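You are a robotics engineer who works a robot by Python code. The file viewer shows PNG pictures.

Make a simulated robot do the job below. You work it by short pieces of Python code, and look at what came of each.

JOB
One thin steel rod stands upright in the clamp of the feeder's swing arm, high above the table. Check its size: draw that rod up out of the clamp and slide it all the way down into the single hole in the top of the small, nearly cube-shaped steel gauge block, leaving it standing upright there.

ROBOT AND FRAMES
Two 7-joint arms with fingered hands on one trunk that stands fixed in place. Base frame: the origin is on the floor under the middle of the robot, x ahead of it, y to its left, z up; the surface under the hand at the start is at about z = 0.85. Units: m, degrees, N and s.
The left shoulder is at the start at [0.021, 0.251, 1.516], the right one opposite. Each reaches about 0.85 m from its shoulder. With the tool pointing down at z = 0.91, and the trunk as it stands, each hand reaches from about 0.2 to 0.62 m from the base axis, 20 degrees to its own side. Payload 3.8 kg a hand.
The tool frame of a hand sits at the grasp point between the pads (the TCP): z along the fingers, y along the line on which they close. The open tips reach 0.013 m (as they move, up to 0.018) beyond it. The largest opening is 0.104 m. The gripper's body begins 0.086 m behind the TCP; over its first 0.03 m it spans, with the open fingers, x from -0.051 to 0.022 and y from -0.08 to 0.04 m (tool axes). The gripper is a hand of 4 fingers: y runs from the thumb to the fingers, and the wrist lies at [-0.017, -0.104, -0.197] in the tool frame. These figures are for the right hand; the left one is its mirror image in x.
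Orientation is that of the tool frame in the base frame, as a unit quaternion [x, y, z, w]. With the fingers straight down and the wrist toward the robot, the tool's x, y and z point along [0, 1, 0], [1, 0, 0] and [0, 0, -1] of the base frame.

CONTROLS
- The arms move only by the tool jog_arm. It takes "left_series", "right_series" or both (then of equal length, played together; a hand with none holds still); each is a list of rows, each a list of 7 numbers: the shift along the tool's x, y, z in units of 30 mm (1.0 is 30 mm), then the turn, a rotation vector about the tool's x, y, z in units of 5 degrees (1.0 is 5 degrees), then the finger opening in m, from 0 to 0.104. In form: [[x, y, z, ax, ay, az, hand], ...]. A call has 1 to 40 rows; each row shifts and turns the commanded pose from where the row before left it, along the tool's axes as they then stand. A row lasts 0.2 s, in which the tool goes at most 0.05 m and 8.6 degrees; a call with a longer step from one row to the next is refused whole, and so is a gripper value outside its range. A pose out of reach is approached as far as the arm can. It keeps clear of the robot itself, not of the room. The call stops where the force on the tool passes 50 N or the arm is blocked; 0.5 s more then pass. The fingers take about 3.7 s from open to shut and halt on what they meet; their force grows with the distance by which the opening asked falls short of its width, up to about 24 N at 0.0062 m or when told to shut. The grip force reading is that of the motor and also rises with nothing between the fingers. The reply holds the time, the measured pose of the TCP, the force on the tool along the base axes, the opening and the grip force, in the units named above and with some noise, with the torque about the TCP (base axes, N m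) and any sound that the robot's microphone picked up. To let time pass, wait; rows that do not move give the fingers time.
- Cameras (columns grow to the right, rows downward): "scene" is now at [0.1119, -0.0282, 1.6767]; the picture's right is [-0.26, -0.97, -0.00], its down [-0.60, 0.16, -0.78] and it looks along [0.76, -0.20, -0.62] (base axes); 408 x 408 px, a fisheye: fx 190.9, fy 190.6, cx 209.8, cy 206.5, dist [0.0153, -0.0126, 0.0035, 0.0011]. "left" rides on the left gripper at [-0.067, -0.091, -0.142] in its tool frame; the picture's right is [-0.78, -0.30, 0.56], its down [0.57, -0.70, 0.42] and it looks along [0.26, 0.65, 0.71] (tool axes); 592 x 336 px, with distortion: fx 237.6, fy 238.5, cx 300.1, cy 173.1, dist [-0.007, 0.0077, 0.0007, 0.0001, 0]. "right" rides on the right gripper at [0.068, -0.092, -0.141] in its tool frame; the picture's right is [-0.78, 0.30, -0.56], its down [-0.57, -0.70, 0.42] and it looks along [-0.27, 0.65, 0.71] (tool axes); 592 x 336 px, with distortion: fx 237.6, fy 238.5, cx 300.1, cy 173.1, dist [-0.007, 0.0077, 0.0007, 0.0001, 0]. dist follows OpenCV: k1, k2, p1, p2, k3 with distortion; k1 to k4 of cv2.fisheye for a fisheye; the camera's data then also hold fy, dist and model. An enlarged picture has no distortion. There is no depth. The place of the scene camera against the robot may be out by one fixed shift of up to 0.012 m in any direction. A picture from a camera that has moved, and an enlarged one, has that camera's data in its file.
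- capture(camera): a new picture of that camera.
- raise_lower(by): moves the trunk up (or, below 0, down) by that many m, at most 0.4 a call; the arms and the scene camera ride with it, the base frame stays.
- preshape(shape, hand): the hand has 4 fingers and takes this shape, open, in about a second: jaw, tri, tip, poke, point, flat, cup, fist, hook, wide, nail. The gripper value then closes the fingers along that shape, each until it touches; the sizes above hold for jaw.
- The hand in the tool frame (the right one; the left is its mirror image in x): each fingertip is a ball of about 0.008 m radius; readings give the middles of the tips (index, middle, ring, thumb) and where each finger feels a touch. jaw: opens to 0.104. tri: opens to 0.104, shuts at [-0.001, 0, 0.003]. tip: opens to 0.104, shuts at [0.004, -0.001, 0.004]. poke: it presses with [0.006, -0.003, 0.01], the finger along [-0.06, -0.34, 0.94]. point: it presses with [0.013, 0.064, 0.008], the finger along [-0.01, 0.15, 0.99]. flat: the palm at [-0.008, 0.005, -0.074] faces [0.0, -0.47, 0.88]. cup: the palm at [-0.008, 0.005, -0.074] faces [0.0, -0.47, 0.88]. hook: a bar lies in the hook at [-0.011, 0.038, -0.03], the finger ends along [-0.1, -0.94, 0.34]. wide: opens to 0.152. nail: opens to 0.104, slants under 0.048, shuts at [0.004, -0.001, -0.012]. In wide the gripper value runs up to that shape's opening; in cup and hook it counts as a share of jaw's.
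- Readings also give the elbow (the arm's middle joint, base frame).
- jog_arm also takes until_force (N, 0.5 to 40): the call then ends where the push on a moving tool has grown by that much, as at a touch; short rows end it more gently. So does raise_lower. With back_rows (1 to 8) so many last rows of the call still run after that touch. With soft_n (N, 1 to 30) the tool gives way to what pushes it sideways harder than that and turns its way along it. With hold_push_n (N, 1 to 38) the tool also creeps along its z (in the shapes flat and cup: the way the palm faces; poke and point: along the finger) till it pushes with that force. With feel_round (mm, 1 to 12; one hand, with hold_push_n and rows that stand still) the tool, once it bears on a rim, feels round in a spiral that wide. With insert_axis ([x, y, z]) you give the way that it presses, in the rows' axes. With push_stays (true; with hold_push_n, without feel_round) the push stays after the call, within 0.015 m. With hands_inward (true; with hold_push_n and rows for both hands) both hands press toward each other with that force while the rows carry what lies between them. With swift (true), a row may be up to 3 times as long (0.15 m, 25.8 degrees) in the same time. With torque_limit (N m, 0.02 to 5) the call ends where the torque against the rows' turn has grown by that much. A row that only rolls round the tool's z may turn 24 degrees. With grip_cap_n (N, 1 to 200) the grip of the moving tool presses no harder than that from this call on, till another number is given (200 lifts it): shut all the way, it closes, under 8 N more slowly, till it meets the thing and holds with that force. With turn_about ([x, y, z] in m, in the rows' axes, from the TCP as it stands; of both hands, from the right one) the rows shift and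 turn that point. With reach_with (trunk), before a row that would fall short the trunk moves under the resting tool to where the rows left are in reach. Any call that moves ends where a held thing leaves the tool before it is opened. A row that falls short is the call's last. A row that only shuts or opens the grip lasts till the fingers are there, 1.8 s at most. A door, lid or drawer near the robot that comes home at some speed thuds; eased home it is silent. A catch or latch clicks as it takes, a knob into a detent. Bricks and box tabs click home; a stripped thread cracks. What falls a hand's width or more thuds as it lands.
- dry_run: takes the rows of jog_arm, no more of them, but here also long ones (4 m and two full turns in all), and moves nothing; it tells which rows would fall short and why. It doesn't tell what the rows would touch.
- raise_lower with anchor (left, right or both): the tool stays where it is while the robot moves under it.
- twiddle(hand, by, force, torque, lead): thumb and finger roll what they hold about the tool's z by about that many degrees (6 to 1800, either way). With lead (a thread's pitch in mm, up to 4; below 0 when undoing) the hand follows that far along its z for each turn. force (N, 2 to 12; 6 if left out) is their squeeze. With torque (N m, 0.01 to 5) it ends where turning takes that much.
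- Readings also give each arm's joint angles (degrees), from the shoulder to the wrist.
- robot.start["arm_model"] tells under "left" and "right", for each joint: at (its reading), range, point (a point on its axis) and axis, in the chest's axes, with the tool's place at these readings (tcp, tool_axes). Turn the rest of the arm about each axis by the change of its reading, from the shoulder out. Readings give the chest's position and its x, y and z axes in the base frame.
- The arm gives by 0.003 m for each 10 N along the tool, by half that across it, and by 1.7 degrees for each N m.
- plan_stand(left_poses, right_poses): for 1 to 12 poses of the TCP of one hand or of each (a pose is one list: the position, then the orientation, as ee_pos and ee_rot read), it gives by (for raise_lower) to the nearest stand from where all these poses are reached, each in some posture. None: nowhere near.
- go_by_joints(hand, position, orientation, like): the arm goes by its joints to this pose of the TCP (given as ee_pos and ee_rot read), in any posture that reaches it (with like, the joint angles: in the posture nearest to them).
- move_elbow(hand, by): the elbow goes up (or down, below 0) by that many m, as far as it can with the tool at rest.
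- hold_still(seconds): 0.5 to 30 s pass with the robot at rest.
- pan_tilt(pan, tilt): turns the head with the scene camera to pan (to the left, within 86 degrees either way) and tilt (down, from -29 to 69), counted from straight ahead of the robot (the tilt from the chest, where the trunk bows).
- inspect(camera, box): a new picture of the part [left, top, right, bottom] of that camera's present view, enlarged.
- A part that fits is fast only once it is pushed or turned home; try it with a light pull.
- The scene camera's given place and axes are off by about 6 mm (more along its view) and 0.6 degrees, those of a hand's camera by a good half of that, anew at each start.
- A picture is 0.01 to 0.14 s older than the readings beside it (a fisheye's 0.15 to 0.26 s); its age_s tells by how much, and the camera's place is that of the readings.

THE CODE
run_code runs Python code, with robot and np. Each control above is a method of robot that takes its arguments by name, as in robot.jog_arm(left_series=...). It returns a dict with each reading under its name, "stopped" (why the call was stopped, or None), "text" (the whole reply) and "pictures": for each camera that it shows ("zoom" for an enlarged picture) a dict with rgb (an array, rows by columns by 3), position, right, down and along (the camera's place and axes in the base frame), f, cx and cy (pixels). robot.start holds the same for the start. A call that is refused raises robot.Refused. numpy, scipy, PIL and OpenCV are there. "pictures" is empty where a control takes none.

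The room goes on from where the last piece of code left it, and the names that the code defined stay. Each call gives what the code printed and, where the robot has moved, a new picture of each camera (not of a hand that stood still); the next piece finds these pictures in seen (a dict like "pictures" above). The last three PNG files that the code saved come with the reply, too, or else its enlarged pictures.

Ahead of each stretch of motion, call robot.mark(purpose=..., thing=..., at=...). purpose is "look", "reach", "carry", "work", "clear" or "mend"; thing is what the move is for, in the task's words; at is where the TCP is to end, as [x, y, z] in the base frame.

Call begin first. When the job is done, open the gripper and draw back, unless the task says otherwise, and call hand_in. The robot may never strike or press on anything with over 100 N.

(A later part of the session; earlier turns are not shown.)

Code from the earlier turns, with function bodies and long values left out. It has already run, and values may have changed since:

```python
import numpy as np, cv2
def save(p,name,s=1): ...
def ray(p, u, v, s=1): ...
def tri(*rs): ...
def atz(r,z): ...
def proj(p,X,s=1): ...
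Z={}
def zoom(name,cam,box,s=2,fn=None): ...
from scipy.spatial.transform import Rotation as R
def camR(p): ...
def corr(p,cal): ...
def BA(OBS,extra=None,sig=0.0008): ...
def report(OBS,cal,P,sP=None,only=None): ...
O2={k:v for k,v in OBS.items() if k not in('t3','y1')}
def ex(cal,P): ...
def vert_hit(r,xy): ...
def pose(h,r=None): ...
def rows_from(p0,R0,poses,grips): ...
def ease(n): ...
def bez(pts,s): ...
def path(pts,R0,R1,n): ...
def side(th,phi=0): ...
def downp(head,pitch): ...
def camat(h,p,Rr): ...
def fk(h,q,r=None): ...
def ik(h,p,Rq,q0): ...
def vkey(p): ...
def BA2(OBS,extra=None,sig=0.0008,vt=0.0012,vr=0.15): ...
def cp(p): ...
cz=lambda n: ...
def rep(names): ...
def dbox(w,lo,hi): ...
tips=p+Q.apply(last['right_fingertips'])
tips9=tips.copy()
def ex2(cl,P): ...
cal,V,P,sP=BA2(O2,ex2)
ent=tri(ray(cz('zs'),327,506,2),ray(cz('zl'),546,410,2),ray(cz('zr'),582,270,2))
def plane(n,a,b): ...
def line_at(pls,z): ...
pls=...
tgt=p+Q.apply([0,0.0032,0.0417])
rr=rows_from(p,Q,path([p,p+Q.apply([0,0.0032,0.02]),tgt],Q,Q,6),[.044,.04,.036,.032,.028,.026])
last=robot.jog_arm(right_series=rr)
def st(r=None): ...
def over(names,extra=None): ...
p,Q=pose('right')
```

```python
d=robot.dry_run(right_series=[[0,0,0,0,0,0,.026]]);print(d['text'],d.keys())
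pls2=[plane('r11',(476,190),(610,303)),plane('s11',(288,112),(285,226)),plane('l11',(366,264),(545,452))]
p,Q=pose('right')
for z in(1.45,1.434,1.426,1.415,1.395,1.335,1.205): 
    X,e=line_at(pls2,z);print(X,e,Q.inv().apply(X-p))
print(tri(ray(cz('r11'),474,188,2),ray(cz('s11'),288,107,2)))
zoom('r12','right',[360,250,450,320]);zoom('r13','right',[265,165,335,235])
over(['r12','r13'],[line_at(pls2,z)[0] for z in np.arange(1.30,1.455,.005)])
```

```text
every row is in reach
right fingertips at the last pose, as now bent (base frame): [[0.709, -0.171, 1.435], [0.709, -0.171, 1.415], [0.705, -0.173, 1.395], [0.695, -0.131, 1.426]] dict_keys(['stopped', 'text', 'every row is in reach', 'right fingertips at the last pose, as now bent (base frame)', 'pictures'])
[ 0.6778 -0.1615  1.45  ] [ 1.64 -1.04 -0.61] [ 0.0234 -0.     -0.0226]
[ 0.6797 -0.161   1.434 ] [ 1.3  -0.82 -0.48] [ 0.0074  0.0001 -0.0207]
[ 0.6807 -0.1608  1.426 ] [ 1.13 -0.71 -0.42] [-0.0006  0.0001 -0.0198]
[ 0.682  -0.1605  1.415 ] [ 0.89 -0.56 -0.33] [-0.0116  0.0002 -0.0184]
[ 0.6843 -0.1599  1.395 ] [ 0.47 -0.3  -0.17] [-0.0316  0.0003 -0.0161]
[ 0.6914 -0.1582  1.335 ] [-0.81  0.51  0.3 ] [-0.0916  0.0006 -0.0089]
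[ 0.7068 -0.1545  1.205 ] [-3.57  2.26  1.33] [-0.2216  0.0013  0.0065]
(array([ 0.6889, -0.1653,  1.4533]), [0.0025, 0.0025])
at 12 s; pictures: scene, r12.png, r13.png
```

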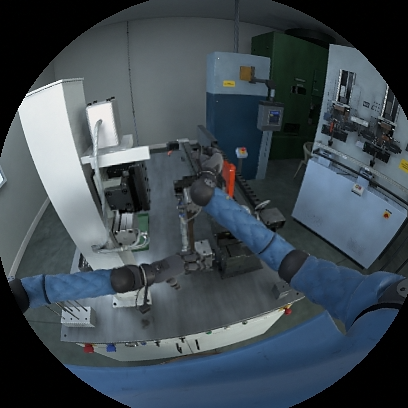

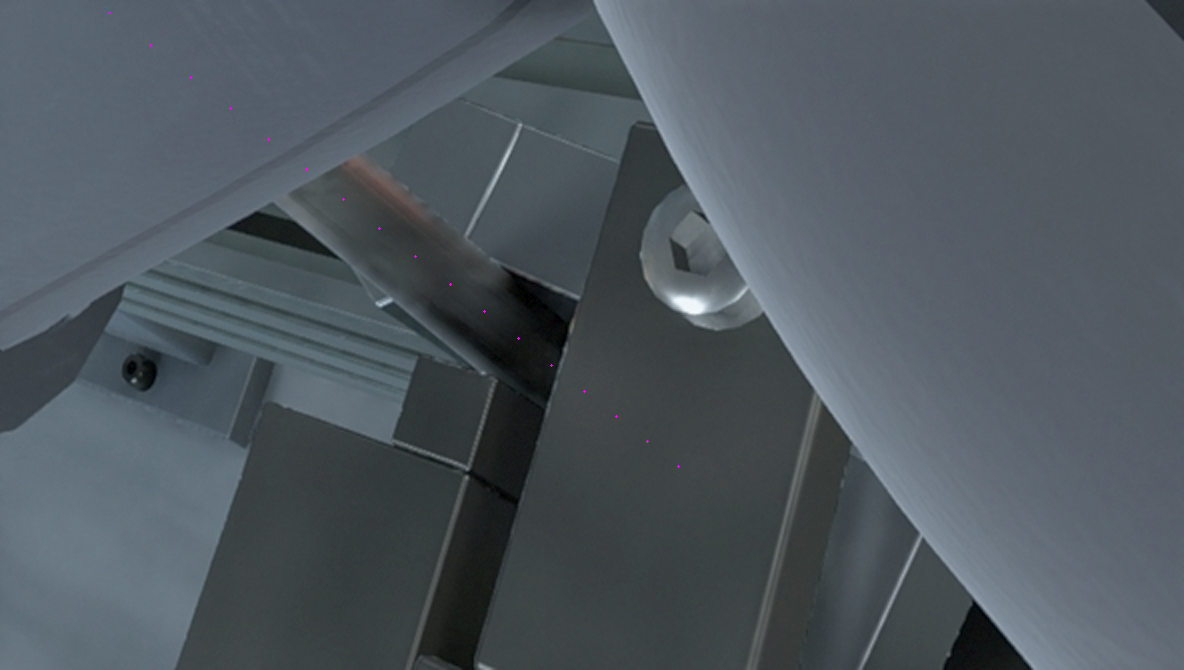

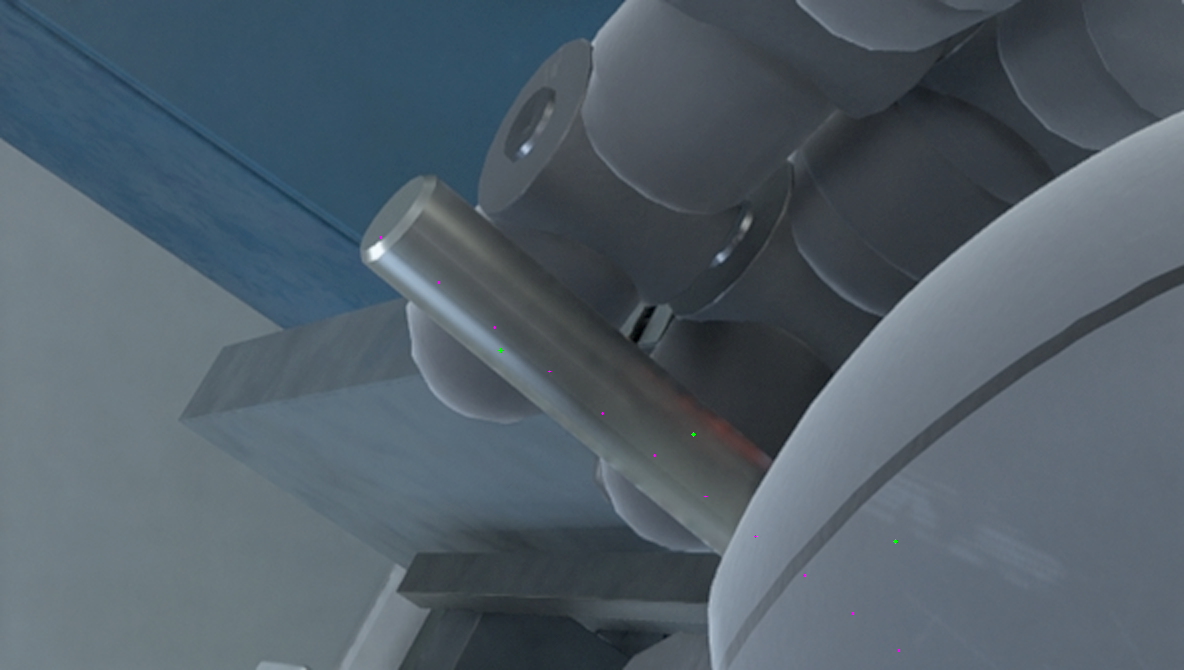

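```python
last=robot.hold_still(seconds=0.5);st()
zoom('r11','right',[220,140,400,310]);zoom('s11','scene',[180,138,225,183]);zoom('l11','left',[10,50,160,160]);
over(['r11','s11','l11'],[line_at(pls2,z)[0] for z in np.arange(1.34,1.455,.01)])
```

```text
time_s: 12.8
right_ee_pos: [0.6993, -0.1544, 1.4264]
right_ee_rot: [0.697, 0.114, 0.699, -0.111]
right_contact_force: [0.3, -0.4, -0.4]
right_mean force: [0.05, -0.18, -0.21]
right_moment: [-0.01, 0.01, 0.01]
right_gripper_width: 0.026
right_grasp_force: 0.1
right_shape: jaw
right_fingertips: [[0.0088, 0.0204, 0.0039], [-0.0113, 0.0205, 0.0039], [-0.0307, 0.021, -0.0001], [0.0, -0.0222, 0.0034]]
right_joint angles: [44.3, 11.0, -39.4, 88.3, -39.9, -64.6, 151.5]
right_elbow: [0.2602, -0.2956, 1.3013] 
stopped: None
at 13 s; pictures: scene, r11.png, s11.png, l11.png
```

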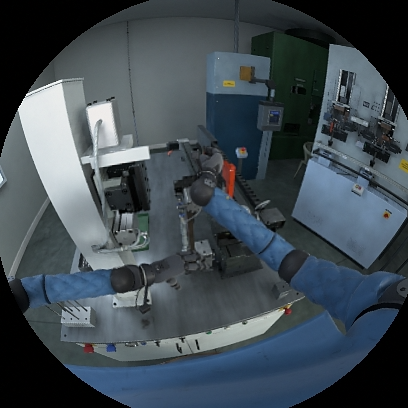

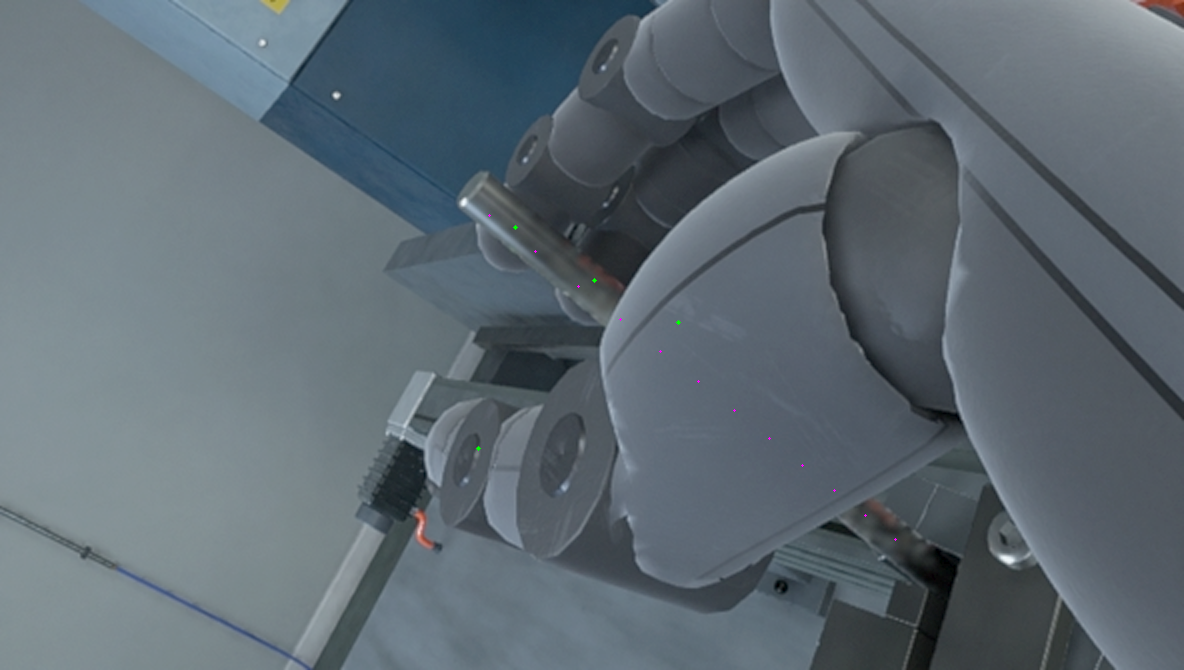

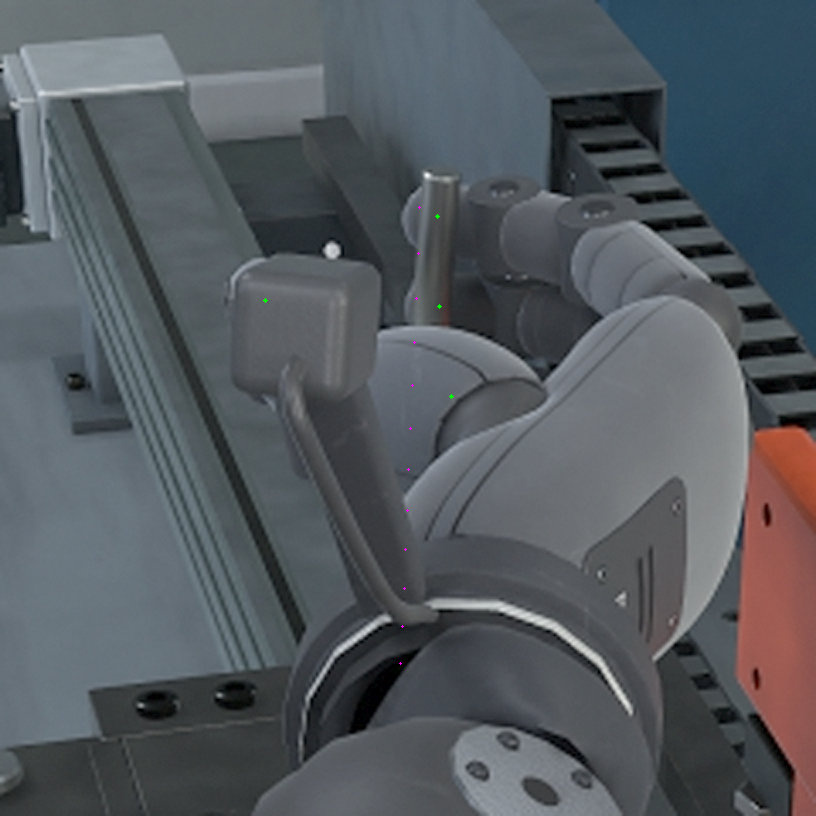

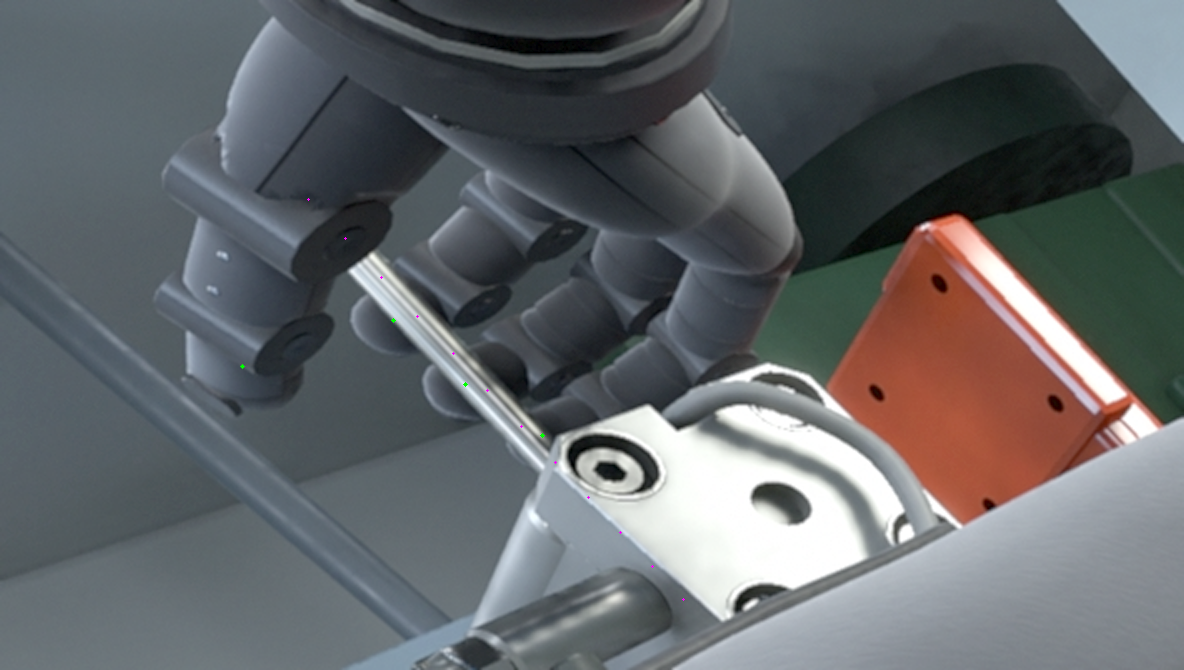

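```python
pls2=[plane('r11',(476,190),(930,563)),plane('s11',(441,178),(432,322)),plane('l11',(366,264),(545,452))]
p,Q=pose('right')
for z in(1.45,1.434,1.426,1.415,1.395,1.335,1.205): 
    X,e=line_at(pls2,z);print(X,e,Q.inv().apply(X-p))
top2=tri(ray(cz('r11'),474,188,2),ray(cz('s11'),441,174,2));print(top2)
a=line_at(pls2,1.45)[0]-line_at(pls2,1.335)[0];a/=np.linalg.norm(a);print(a,Q.inv().apply(a))
print('foot now',line_at(pls2,1.2)[0],'foot before',line_at(pls,1.2)[0])
```

```text
[ 0.6933 -0.1693  1.45  ] [-0.55  0.39  0.17] [ 0.0236  0.0124 -0.0104]
[ 0.6938 -0.1682  1.434 ] [-0.57  0.4   0.18] [ 0.0076  0.0114 -0.0095]
[ 0.6941 -0.1677  1.426 ] [-0.58  0.4   0.18] [-0.0004  0.011  -0.0091]
[ 0.6945 -0.167   1.415 ] [-0.59  0.41  0.18] [-0.0114  0.0104 -0.0086]
[ 0.6951 -0.1656  1.395 ] [-0.6   0.42  0.19] [-0.0314  0.0092 -0.0075]
[ 0.6972 -0.1616  1.335 ] [-0.66  0.46  0.2 ] [-0.0914  0.0057 -0.0045]
[ 0.7016 -0.1529  1.205 ] [-0.77  0.54  0.24] [-0.2214 -0.0017  0.0022]
(array([ 0.6958, -0.17  ,  1.4496]), [0.0004, 0.0004])
[-0.034  -0.0669  0.9972] [ 0.997   0.0574 -0.0511]
foot now [ 0.7018 -0.1525  1.2   ] foot before [ 0.7042 -0.1515  1.2   ]
at 13 s; pictures: none, as the robot has not moved
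```

```python
for n,o in [('sc1',('s11',236,691)),('sc2',('s11',157,702)),('o1',('s11',767,514)),('o3',('s11',757,678)),('o2',('l11',939,283)),('o1',('l11',877,392)),('o4',('l11',1056,402)),('silver',('r12',700,245,4))]: O2[n]=O2[n]+[o]
O2['top2']=[('r13',397,217,2),('s11',441,174)]
def ex3(cl,P): return ex2(cl,P)+[(P['top2'][2]-P['top'][2]+.0006)/.0004]
cal,V,P,sP=BA2(O2,ex3);rep(['top','top2','hole','silver','o1','sc1'])
pls2=[plane('r11',(476,190),(930,563)),plane('s11',(441,178),(432,322)),plane('l11',(366,264),(545,452))]
for z in(1.45,1.434,1.426,1.415,1.395,1.335,1.205): 
    X,e=line_at(pls2,z);print(X,e,Q.inv().apply(X-p))
# ring finger joints in the tool frame, from the earlier left picture
p9=np.array([0.6572,-0.1631,1.4257])
for uv,xx in[((757,295),-.047),((680,353),-.043),((812,180),-.045),((786,285),-.04)]:
    X=atz(ray(cz('l9'),*uv,2),p9[2]+xx);print('ring',Q.inv().apply(X-p9))
for uv,xx in[((596,208),.02),((740,320),.01),((747,430),.0),((700,600),-.03)]:
    X=atz(ray(cz('s11'),*uv,2),p[2]+xx);print('index/back',Q.inv().apply(X-p),X)
```

```text
cost 23.402363646059044
scene [  6.3   9.3 -15.5] [ 0.02  0.27 -0.22] +- [2.3 2.5 2.6]
left [-0.7  1.4  1.2] [-0.21  0.47  0.34] +- [1.4 1.4 1.5]
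right [ 4.9 -3.   7.8] [-0.    0.26  0.26] +- [1.3 1.3 1.7]
left [0.2985 0.0677 1.2203] [-0.  -0.2 -0.2] [-0.   -0.01  0.04]
left [0.2991 0.0713 1.2197] [ 0.1 -0.  -0. ] [0.01 0.02 0.01]
left [ 0.3986 -0.1125  1.6016] [-0.2  0.4  0.3] [-0.04  0.08  0.01]
right [ 0.2746 -0.3101  1.658 ] [ 0.7 -0.4  1. ] [0.01 0.07 0.08]
right [ 0.4951 -0.1217  1.493 ] [-0.4  0.4 -0.6] [-0.03 -0.03  0.  ]
right [ 0.5369 -0.111   1.493 ] [ 0.3 -0.4  0.1] [ 0.02  0.01 -0.03]
scene [ 0.1119 -0.0282  1.6767] [ 0.2  0.2 -0.6] [-0.    0.02 -0.07]
scene [ 0.1123 -0.0256  1.6773] [-0.1 -0.   0.5] [0.   0.01 0.01]
scene [ 0.1126 -0.0255  1.6775] [ 0.  -0.  -0.1] [ 0.   -0.01  0.05]
top [ 0.699  -0.1513  1.4512] [1.6 1.  1.2] [('zs', [0.5, -0.1]), ('zl', [-0.2, -0.5]), ('l8', [4.4, -0.3]), ('r9', [-0.9, 0.4]), ('s9', [0.2, 2.3])]
top2 [ 0.6932 -0.1696  1.4506] [2.6 1.3 1.3] [('r13', [-0.1, 0.3]), ('s11', [0.4, 0.1])]
hole [ 0.3706 -0.4516  0.918 ] [1.8 2.5 2.5] [('zb', [0.0, -0.6]), ('zsb', [0.4, -0.4]), ('l6', [0.5, -0.0])]
silver [ 0.6695 -0.1672  1.3351] [1.6 1.1 1.6] [('zs', [0.6, -1.0]), ('zl', [-0.5, 0.4]), ('zr', [0.1, 0.6]), ('r12', [1.8, -3.4])]
o1 [ 0.6872 -0.2427  1.3684] [1.3 1.1 1.2] [('zs', [-0.6, 0.6]), ('zl', [-0.3, -0.3]), ('l7', [0.4, -0.3]), ('l9', [0.2, 0.1]), ('s11', [0.3, 0.5]), ('l11', [-0.1, -0.1])]
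sc1 [ 0.6983 -0.1212  1.3341] [1.7 1.2 1.7] [('zs', [-0.6, -1.0]), ('zl', [0.3, 0.8]), ('zr', [1.0, 0.2]), ('s9', [0.5, -1.0]), ('s11', [-0.7, 0.0])]
[ 0.6942 -0.1699  1.45  ] [ 0.15 -0.11 -0.05] [ 0.0236  0.0132 -0.0097]
[ 0.6947 -0.1688  1.434 ] [ 0.16 -0.11 -0.05] [ 0.0076  0.0123 -0.0089]
[ 0.695  -0.1683  1.426 ] [ 0.16 -0.11 -0.05] [-0.0004  0.0118 -0.0085]
[ 0.6954 -0.1676  1.415 ] [ 0.17 -0.12 -0.05] [-0.0114  0.0112 -0.0079]
[ 0.696  -0.1662  1.395 ] [ 0.18 -0.13 -0.06] [-0.0314  0.0101 -0.0069]
[ 0.6981 -0.1622  1.335 ] [ 0.21 -0.15 -0.07] [-0.0914  0.0066 -0.0038]
[ 0.7025 -0.1535  1.205 ] [ 0.28 -0.2  -0.09] [-0.2214 -0.0009  0.0029]
ring [-0.0471  0.0357 -0.0444]
ring [-0.0431  0.0345 -0.0155]
ring [-0.0449  0.0223 -0.0867]
ring [-0.0402  0.0607 -0.0385]
index/back [ 0.0199  0.0353 -0.0338] [ 0.6782 -0.1984  1.4464]
index/back [ 0.01    0.0409 -0.0765] [ 0.6395 -0.2172  1.4364]
index/back [ 0.0001  0.0254 -0.1007] [ 0.6117 -0.2101  1.4264]
index/back [-0.0298  0.0115 -0.1064] [ 0.602  -0.1989  1.3964]
at 13 s; pictures: none, as the robot has not moved
```

```python
def align(Q,a):
    x=Q.apply([1,0,0]);w=np.cross(x,a);n=np.linalg.norm(w)
    return R.from_rotvec(w/n*np.arcsin(n))*Q
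p,Q=pose('right')
ax=line_at(pls2,1.45)[0]-line_at(pls2,1.335)[0];ax/=np.linalg.norm(ax)
Q2=align(Q,ax);tgt=line_at(pls2,1.4265)[0]-Q2.apply([0,-.0007,.003])
rr=rows_from(p,Q,path([p,p+Q.apply([0,.008,-.003]),tgt],Q,Q2,4),.026)
d=robot.dry_run(right_series=rr+[[5.5,0,0,0,0,0,.026]])['text'];print(d)
if d.startswith('every'):
    robot.mark(purpose='mend',thing='thin steel rod (re-centre the hand on it, as it now leans in the clamp)',at=[float(a) for a in tgt])
    last=robot.jog_arm(right_series=rr);st();print(tgt)
    p,Q=pose('right');print([Q.inv().apply(line_at(pls2,z)[0]-p) for z in(1.4265,1.395)])
    zoom('r14','right',[230,160,400,320]);zoom('s14','scene',[180,138,235,193]);zoom('l14','left',[10,50,160,160]);
    over(['r14','s14','l14'],[line_at(pls2,z)[0] for z in np.arange(1.34,1.455,.01)])
```

```text
every row is in reach
right fingertips at the last pose, as now bent (base frame): [[0.695, -0.198, 1.598], [0.696, -0.197, 1.578], [0.693, -0.198, 1.558], [0.682, -0.158, 1.591]]
time_s: 13.9
right_ee_pos: [0.6918, -0.1699, 1.4272]
right_ee_rot: [0.682, 0.089, 0.714, -0.131]
right_contact_force: [-0.7, -0.7, 0.0]
right_moment: [-0.01, 0.0, -0.04]
right_gripper_width: 0.026
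right_grasp_force: 0.1
right_shape: jaw
right_fingertips: [[0.0088, 0.0204, 0.0039], [-0.0113, 0.0205, 0.0039], [-0.0307, 0.021, -0.0001], [0.0, -0.0222, 0.0034]]
right_joint angles: [41.8, 12.2, -37.4, 91.0, -40.8, -63.7, 155.0]
right_elbow: [0.2502, -0.3008, 1.2934]
right joints allow a turn about the tool's z of: [140.0, -250.0] 
stopped: None
[ 0.6923 -0.1699  1.4263]
[array([-0.0009, -0.0005,  0.0035]), array([-0.0325, -0.0005,  0.0034])]
at 14 s; pictures: scene, right, r14.png, s14.png, l14.png
```

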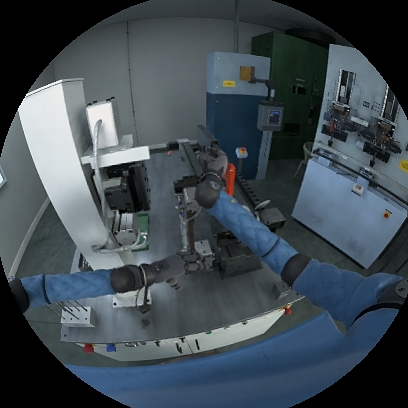

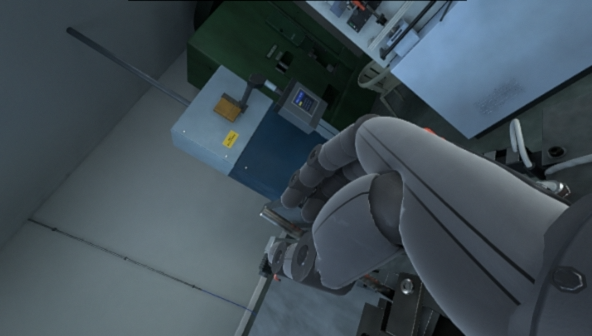

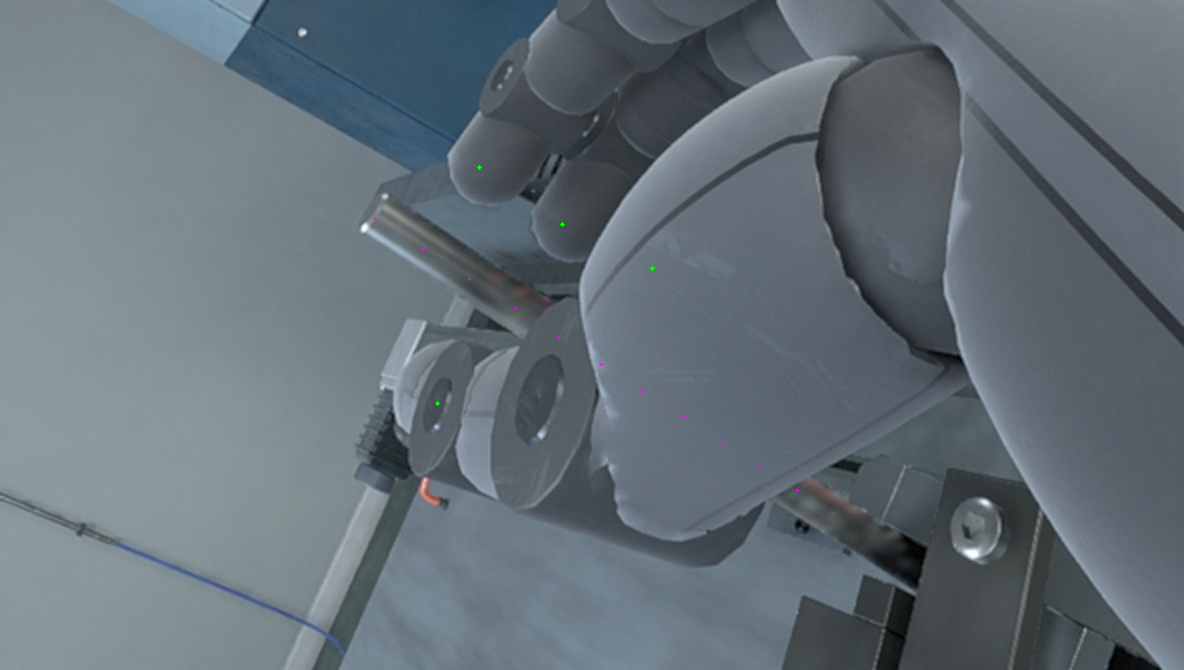

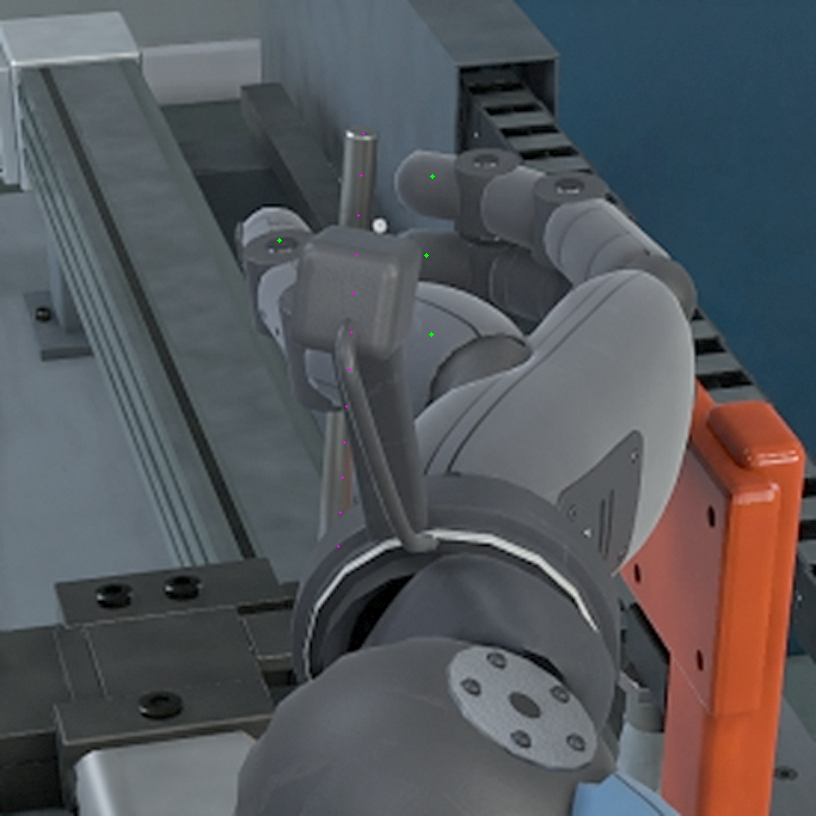

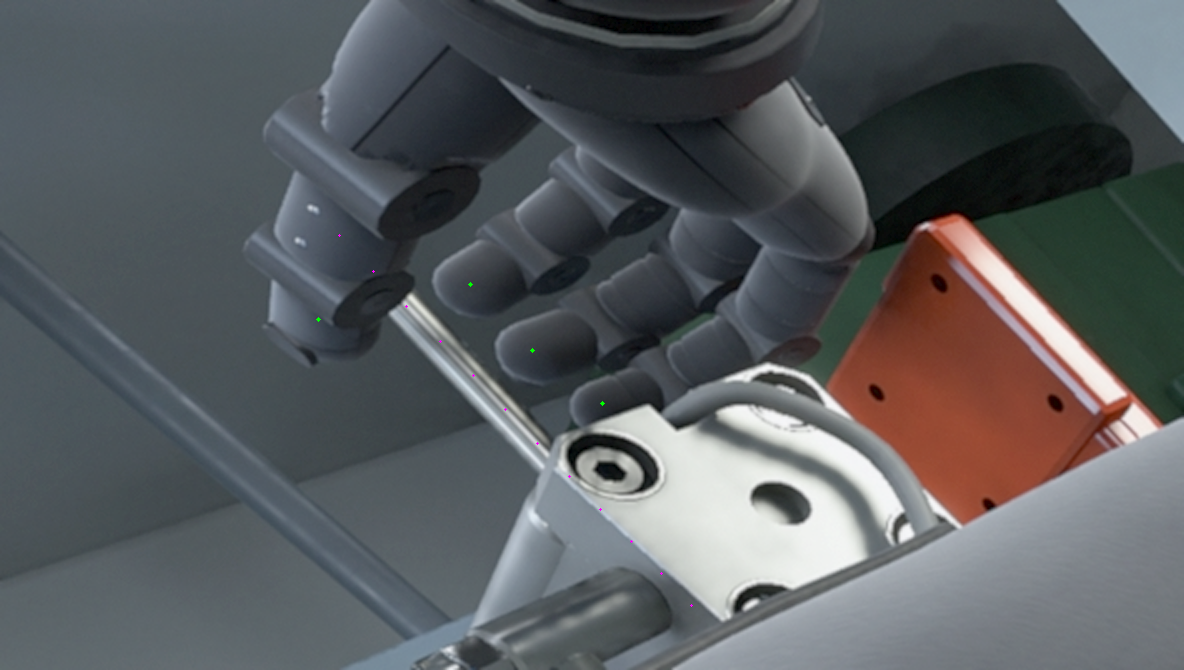

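```python
robot.mark(purpose='reach',thing='thin steel rod in the clamp',at=[float(a) for a in p+Q.apply([0,0,.001])])
last=robot.jog_arm(right_series=[[0,0,.001/.03,0,0,0,0],[0,0,0,0,0,0,0],[0,0,0,0,0,0,0]],grip_cap_n=16);st()
zoom('r15','right',[230,160,400,320]);zoom('s15','scene',[180,138,235,193]);zoom('l15','left',[10,50,160,160]);
over(['r15','s15','l15'],[line_at(pls2,z)[0] for z in np.arange(1.34,1.455,.01)])
```

```text
time_s: 16.0
right_ee_pos: [0.6919, -0.1683, 1.4252]
right_ee_rot: [0.682, 0.091, 0.714, -0.13]
right_contact_force: [-0.1, 0.1, 0.1]
right_mean force: [0.03, -0.54, 0.37]
right_moment: [-0.11, -0.01, 0.03]
right_gripper_width: 0.002
right_grasp_force: 15.8
right_shape: jaw
right_fingertips: [[0.0067, 0.0074, 0.0041], [-0.0117, 0.0088, 0.0047], [-0.0302, 0.0074, 0.002], [-0.0003, -0.0111, 0.003]]
right_touch: [[0.0071, 0.0021, 0.0032], [-0.0111, 0.0022, 0.003], [-0.0297, 0.002, 0.002], [-0.0001, -0.0059, 0.003]]
right_joint angles: [41.9, 12.1, -37.4, 90.8, -40.8, -63.7, 154.9]
right_elbow: [0.251, -0.2996, 1.2954]
right joints allow a turn about the tool's z of: [140.0, -250.0] 
stopped: None
at 16 s; pictures: scene, right, r15.png, s15.png, l15.png
```

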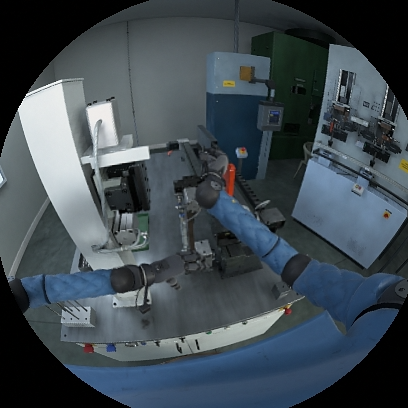

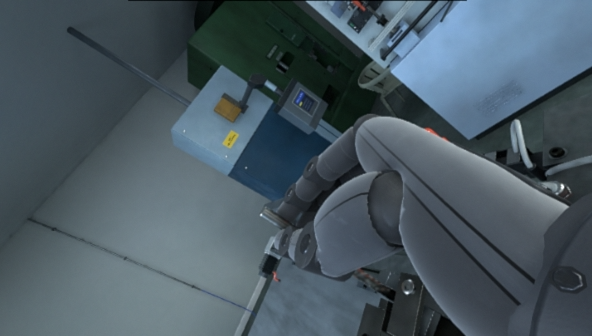

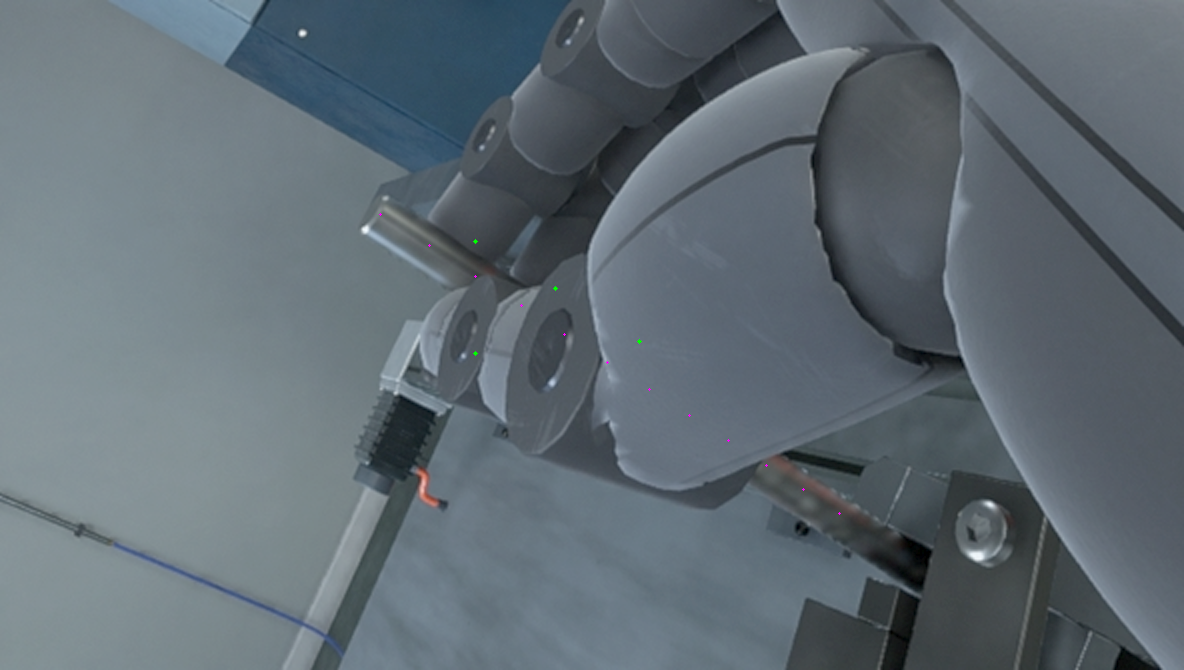

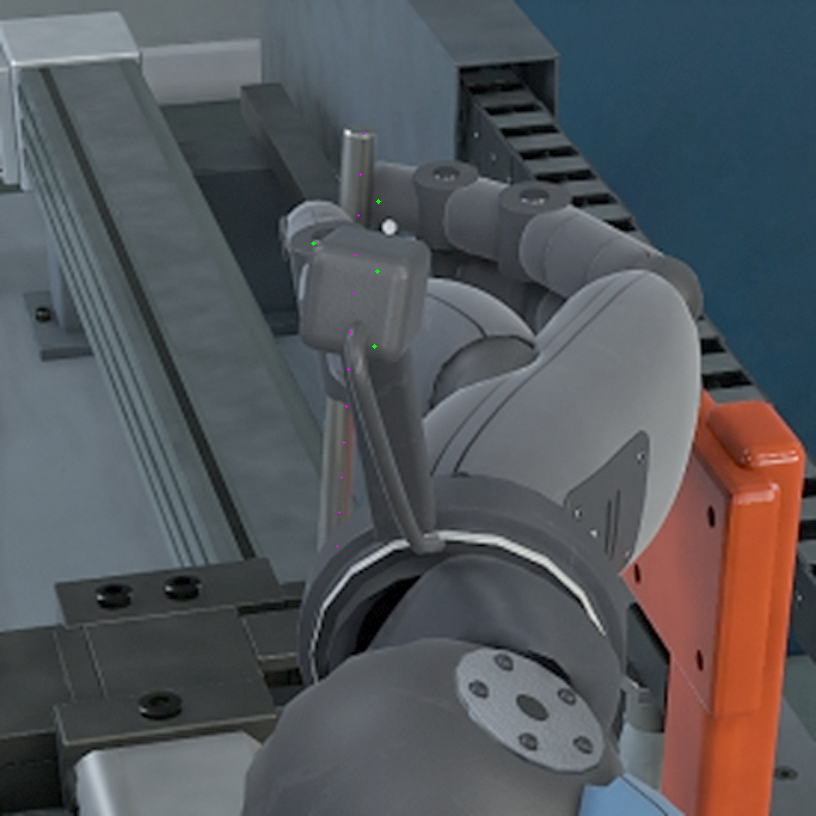

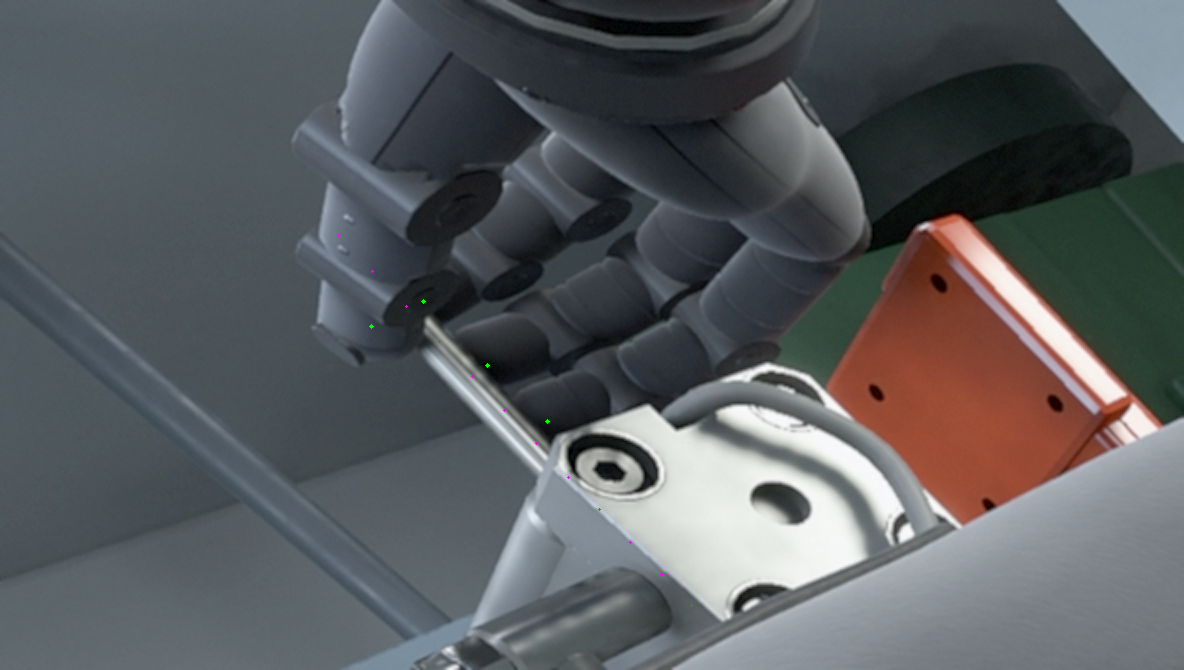

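```python
p,Q=pose('right');tgt=p+ax*0.165
robot.mark(purpose='work',thing='thin steel rod (draw it up out of the clamp)',at=[float(a) for a in tgt])
rr=rows_from(p,Q,[(p+ax*s,Q) for s in np.linspace(0,.165,12)[1:]],0)
last=robot.jog_arm(right_series=rr,until_force=8);st();print(tgt)
zoom('r16','right',[230,160,480,336]);zoom('s16','scene',[165,100,255,200]);zoom('l16','left',[0,0,160,160]);
```

```text
time_s: 23.1
right_ee_pos: [0.6873, -0.1793, 1.5913]
right_ee_rot: [0.682, 0.088, 0.714, -0.132]
right_contact_force: [-0.5, -0.6, -1.0]
right_moment: [-0.02, 0.0, 0.02]
right_gripper_width: 0.0025
right_grasp_force: 16.2
right_shape: jaw
right_fingertips: [[0.0074, 0.0076, 0.0038], [-0.0107, 0.0069, 0.0029], [-0.0303, 0.006, -0.0004], [-0.0003, -0.0111, 0.003]]
right_touch: [[0.0082, 0.0029, 0.0035], [-0.0118, 0.001, 0.003], [-0.0291, 0.0, 0.0026], [0.0001, -0.0057, 0.0027]]
right_joint angles: [58.5, 10.3, -31.7, 95.7, -25.6, -75.5, 136.3]
right_elbow: [0.3069, -0.2913, 1.3706]
right joints allow a turn about the tool's z of: [130.0, -230.0] 
stopped: None
[ 0.6863 -0.1793  1.5897]
at 23 s; pictures: scene, right, r16.png, s16.png, l16.png
```

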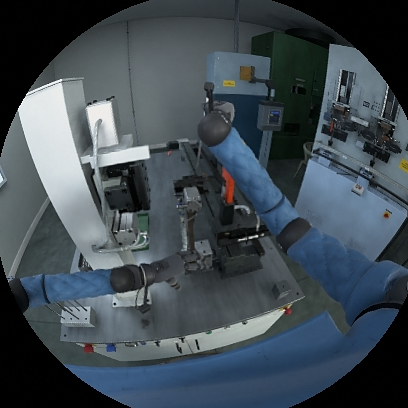

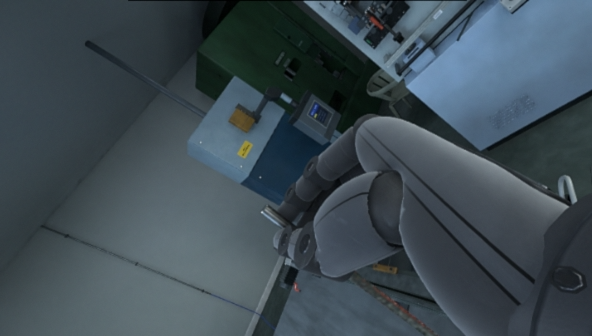

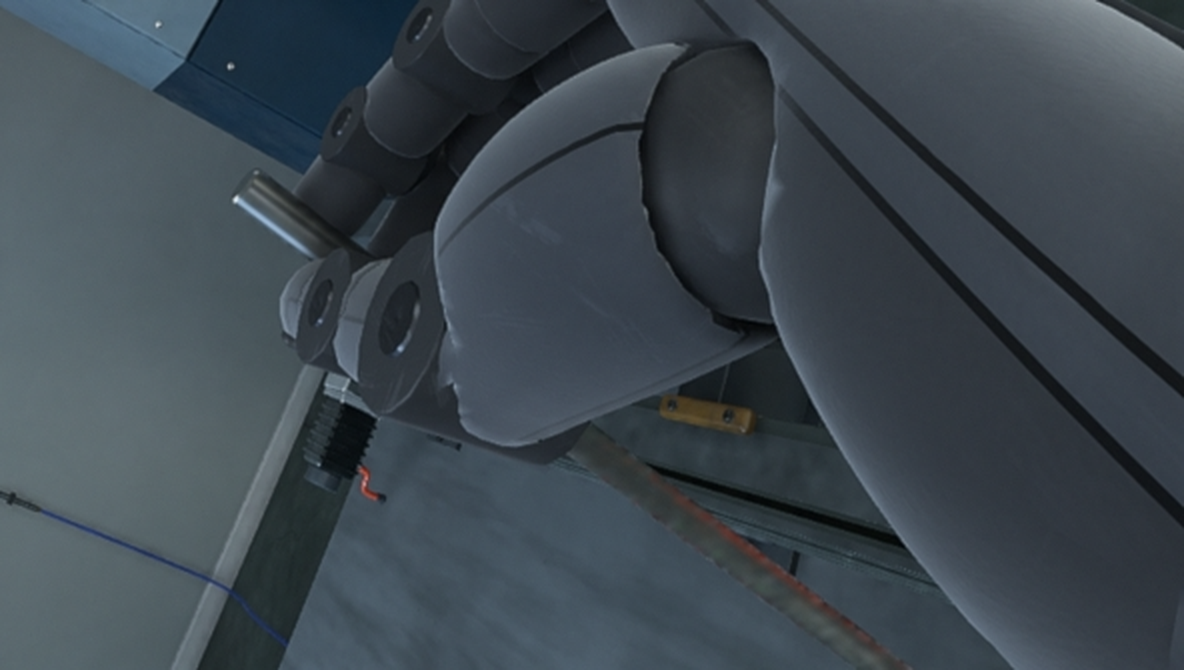

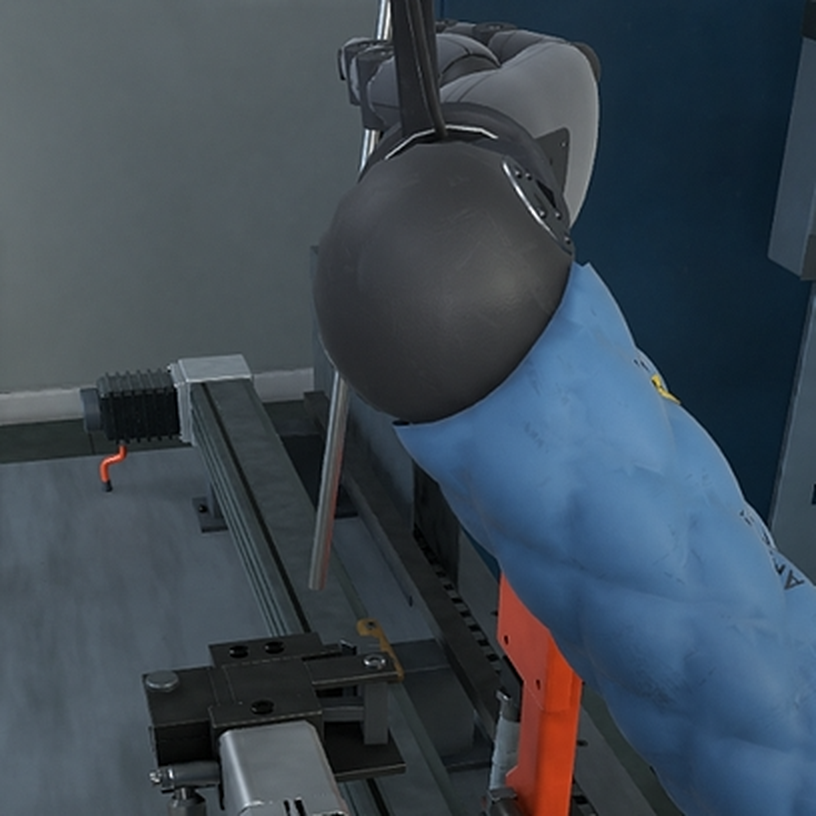

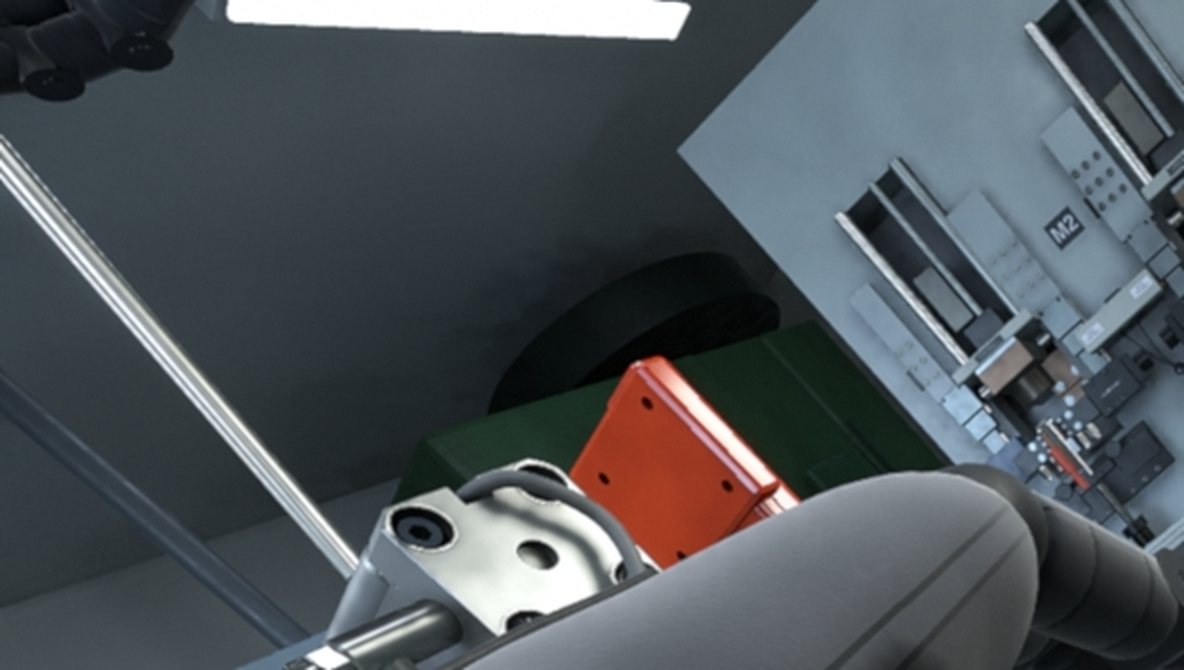

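```python
pls3=[plane('r16',(246,188),(884,668)),plane('s16',(385,5),(317,585)),plane('l16',(5,160),(352,567))]
p,Q=pose('right')
for z in(1.615,1.591,1.5,1.367): 
    X,e=line_at(pls3,z);print(X,e,Q.inv().apply(X-p))
A=line_at(pls3,1.591)[0];a3=A-line_at(pls3,1.367)[0];a3/=np.linalg.norm(a3)
tipw=tri((A,a3),ray(cz('s16'),317,587,2))[0];topw=tri((A,a3),ray(cz('r16'),245,187,2))[0]
print('tip',tipw,'top',topw,np.linalg.norm(topw-tipw))
a_t=Q.inv().apply(a3);tip_t=Q.inv().apply(tipw-p);print(a_t,tip_t)
H=P['hole'].copy()
def upright(th):
    Q0=side(th);v=Q0.apply(a_t);w=np.cross(v,[0,0,1.]);n=np.linalg.norm(w);return R.from_rotvec(w/n*np.arcsin(n))*Q0
for th in(25,30,35,40,45):
    Qe=upright(th);pe=H+[0,0,.015]-Qe.apply(tip_t)
    ps=path([p,p+[-.16,-.005,.02],[.44,-.40,1.45],pe+[0,0,.12],pe],Q,Qe,26)
    more=[(pe-[0,0,dz],Qe) for dz in(.03,.06,.085)]+[(pe-[0,0,.07]-Qe.apply([0,0,.06]),Qe)]
    rr=rows_from(p,Q,ps+more,0)
    print(th,pe,robot.dry_run(right_series=rr)['text'].split('\n')[0],np.linalg.norm(np.array(rr)[:26,:3],axis=1).max()*.03)
for a,b in ps[::2]:
    w=np.array([a+b.apply(tip_t+a_t*s) for s in np.linspace(0,.25,11)])
    print(w[0],'orange',round(dbox(w,[.625,-.27,1.2],[.705,-.242,1.386]),3),'clamp',round(dbox(w,[.52,-.185,1.2],[.71,-.04,1.34]),3),'carriage',round(dbox(w,[.53,-.54,.85],[.72,-.19,1.22]),3),'left',round(dbox(w,[.35,-.125,1.1],[.48,.1,1.3]),3))
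```

```text
[ 0.6887 -0.1799  1.615 ] [ 1.1  -1.3   0.21] [ 0.0236 -0.0003  0.0024]
[ 0.6895 -0.1766  1.591 ] [ 1.07 -1.26  0.2 ] [-0.0006 -0.0019  0.0029]
[ 0.6922 -0.1639  1.5   ] [ 0.95 -1.12  0.18] [-0.0923 -0.0081  0.0044]
[ 0.6963 -0.1454  1.367 ] [ 0.77 -0.91  0.14] [-0.2263 -0.0172  0.0067]
tip [ 0.6964 -0.1447  1.3648] top [ 0.6885 -0.1807  1.6168] 0.25462456528395744
[ 0.9976  0.0678 -0.017 ] [-0.2285 -0.0177  0.007 ]
25 [ 0.3687 -0.4548  1.1623] right hand would fall short: row 12, 13 (row 12: joint 4 at its end (1 is at the shoulder); short by 0.01 m and 0.0 degrees; another posture of the arm reaches the last pose; with reach_with the robot looks for a place from which the rows are in reach) 0.04543606669039125
30 [ 0.369  -0.455   1.1623] right hand would fall short: row 13 (row 13: joint 4 at its end (1 is at the shoulder); short by 0.045 m and 1.0 degrees; another posture of the arm reaches the last pose; with reach_with the robot looks for a place from which the rows are in reach) 0.045432180170851176
35 [ 0.3693 -0.4551  1.1623] every row is in reach 0.045426634745847155
40 [ 0.3696 -0.4552  1.1623] every row is in reach 0.04541947202103791
45 [ 0.3699 -0.4553  1.1623] every row is in reach 0.04541074575859125
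[ 0.6941 -0.1449  1.3651] orange 0.094 clamp 0.025 carriage 0.152 left 0.225
[ 0.6756 -0.1476  1.3661] orange 0.091 clamp 0.026 carriage 0.152 left 0.208
[ 0.6417 -0.1579  1.3635] orange 0.081 clamp 0.023 carriage 0.147 left 0.177
[ 0.5976 -0.1821  1.3499] orange 0.063 clamp 0.01 carriage 0.13 left 0.14
[ 0.549  -0.2224  1.3199] orange 0.078 clamp 0.037 carriage 0.1 left 0.121
[ 0.5012 -0.2747  1.2723] orange 0.124 clamp 0.092 carriage 0.06 left 0.151
[ 0.4584 -0.3299  1.2108] orange 0.177 clamp 0.157 carriage 0.072 left 0.205
[ 0.4235 -0.3782  1.1431] orange 0.23 clamp 0.219 carriage 0.106 left 0.253
[ 0.398  -0.4136  1.0775] orange 0.271 clamp 0.263 carriage 0.132 left 0.289
[ 0.382  -0.4351  1.021 ] orange 0.296 clamp 0.289 carriage 0.148 left 0.312
[ 0.3739 -0.4458  0.9777] orange 0.308 clamp 0.301 carriage 0.156 left 0.322
[ 0.371  -0.4502  0.9489] orange 0.312 clamp 0.305 carriage 0.159 left 0.326
[ 0.3706 -0.4515  0.9348] orange 0.313 clamp 0.306 carriage 0.159 left 0.327
at 23 s; pictures: scene
```

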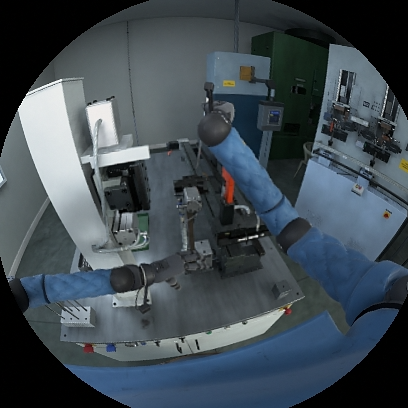

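```python
Qe=upright(40);pe=H+[0,0,.015]-Qe.apply(tip_t)
ps=path([p,p+[-.17,-.005,.06],[.44,-.42,1.47],pe+[0,0,.10],pe],Q,Qe,30)
more=[(pe-[0,0,dz],Qe) for dz in(.03,.06,.085)]
d=robot.dry_run(right_series=rows_from(p,Q,ps+more,0))['text'];print(d)
W=np.array([a+b.apply(tip_t+a_t*s) for a,b in ps for s in np.linspace(0,.25,11)])
cl=[dbox(W,[.625,-.27,1.2],[.705,-.242,1.386]),dbox(W,[.52,-.185,1.2],[.71,-.04,1.34]),dbox(W,[.53,-.54,.85],[.72,-.19,1.22])];print(cl)
if d.startswith('every') and min(cl)>.02:
    robot.mark(purpose='carry',thing='thin steel rod to the hole of the gauge block',at=[float(a) for a in pe])
    last=robot.jog_arm(right_series=rows_from(p,Q,ps,0));st();print(pe,np.degrees((pose('right')[1]*Qe.inv()).as_rotvec()))
```

```text
right hand would fall short: row 14 (row 14: joint 4 at its end (1 is at the shoulder); short by 0.021 m and 1.0 degrees; another posture of the arm reaches the last pose; with reach_with the robot looks for a place from which the rows are in reach)
right fingertips at the last pose, as now bent (base frame): [[0.379, -0.46, 1.083], [0.378, -0.461, 1.065], [0.376, -0.464, 1.046], [0.366, -0.447, 1.075]]
[np.float64(0.06363737755374935), np.float64(0.024189593543936724), np.float64(0.06598849517195682)]
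at 23 s; pictures: scene
```

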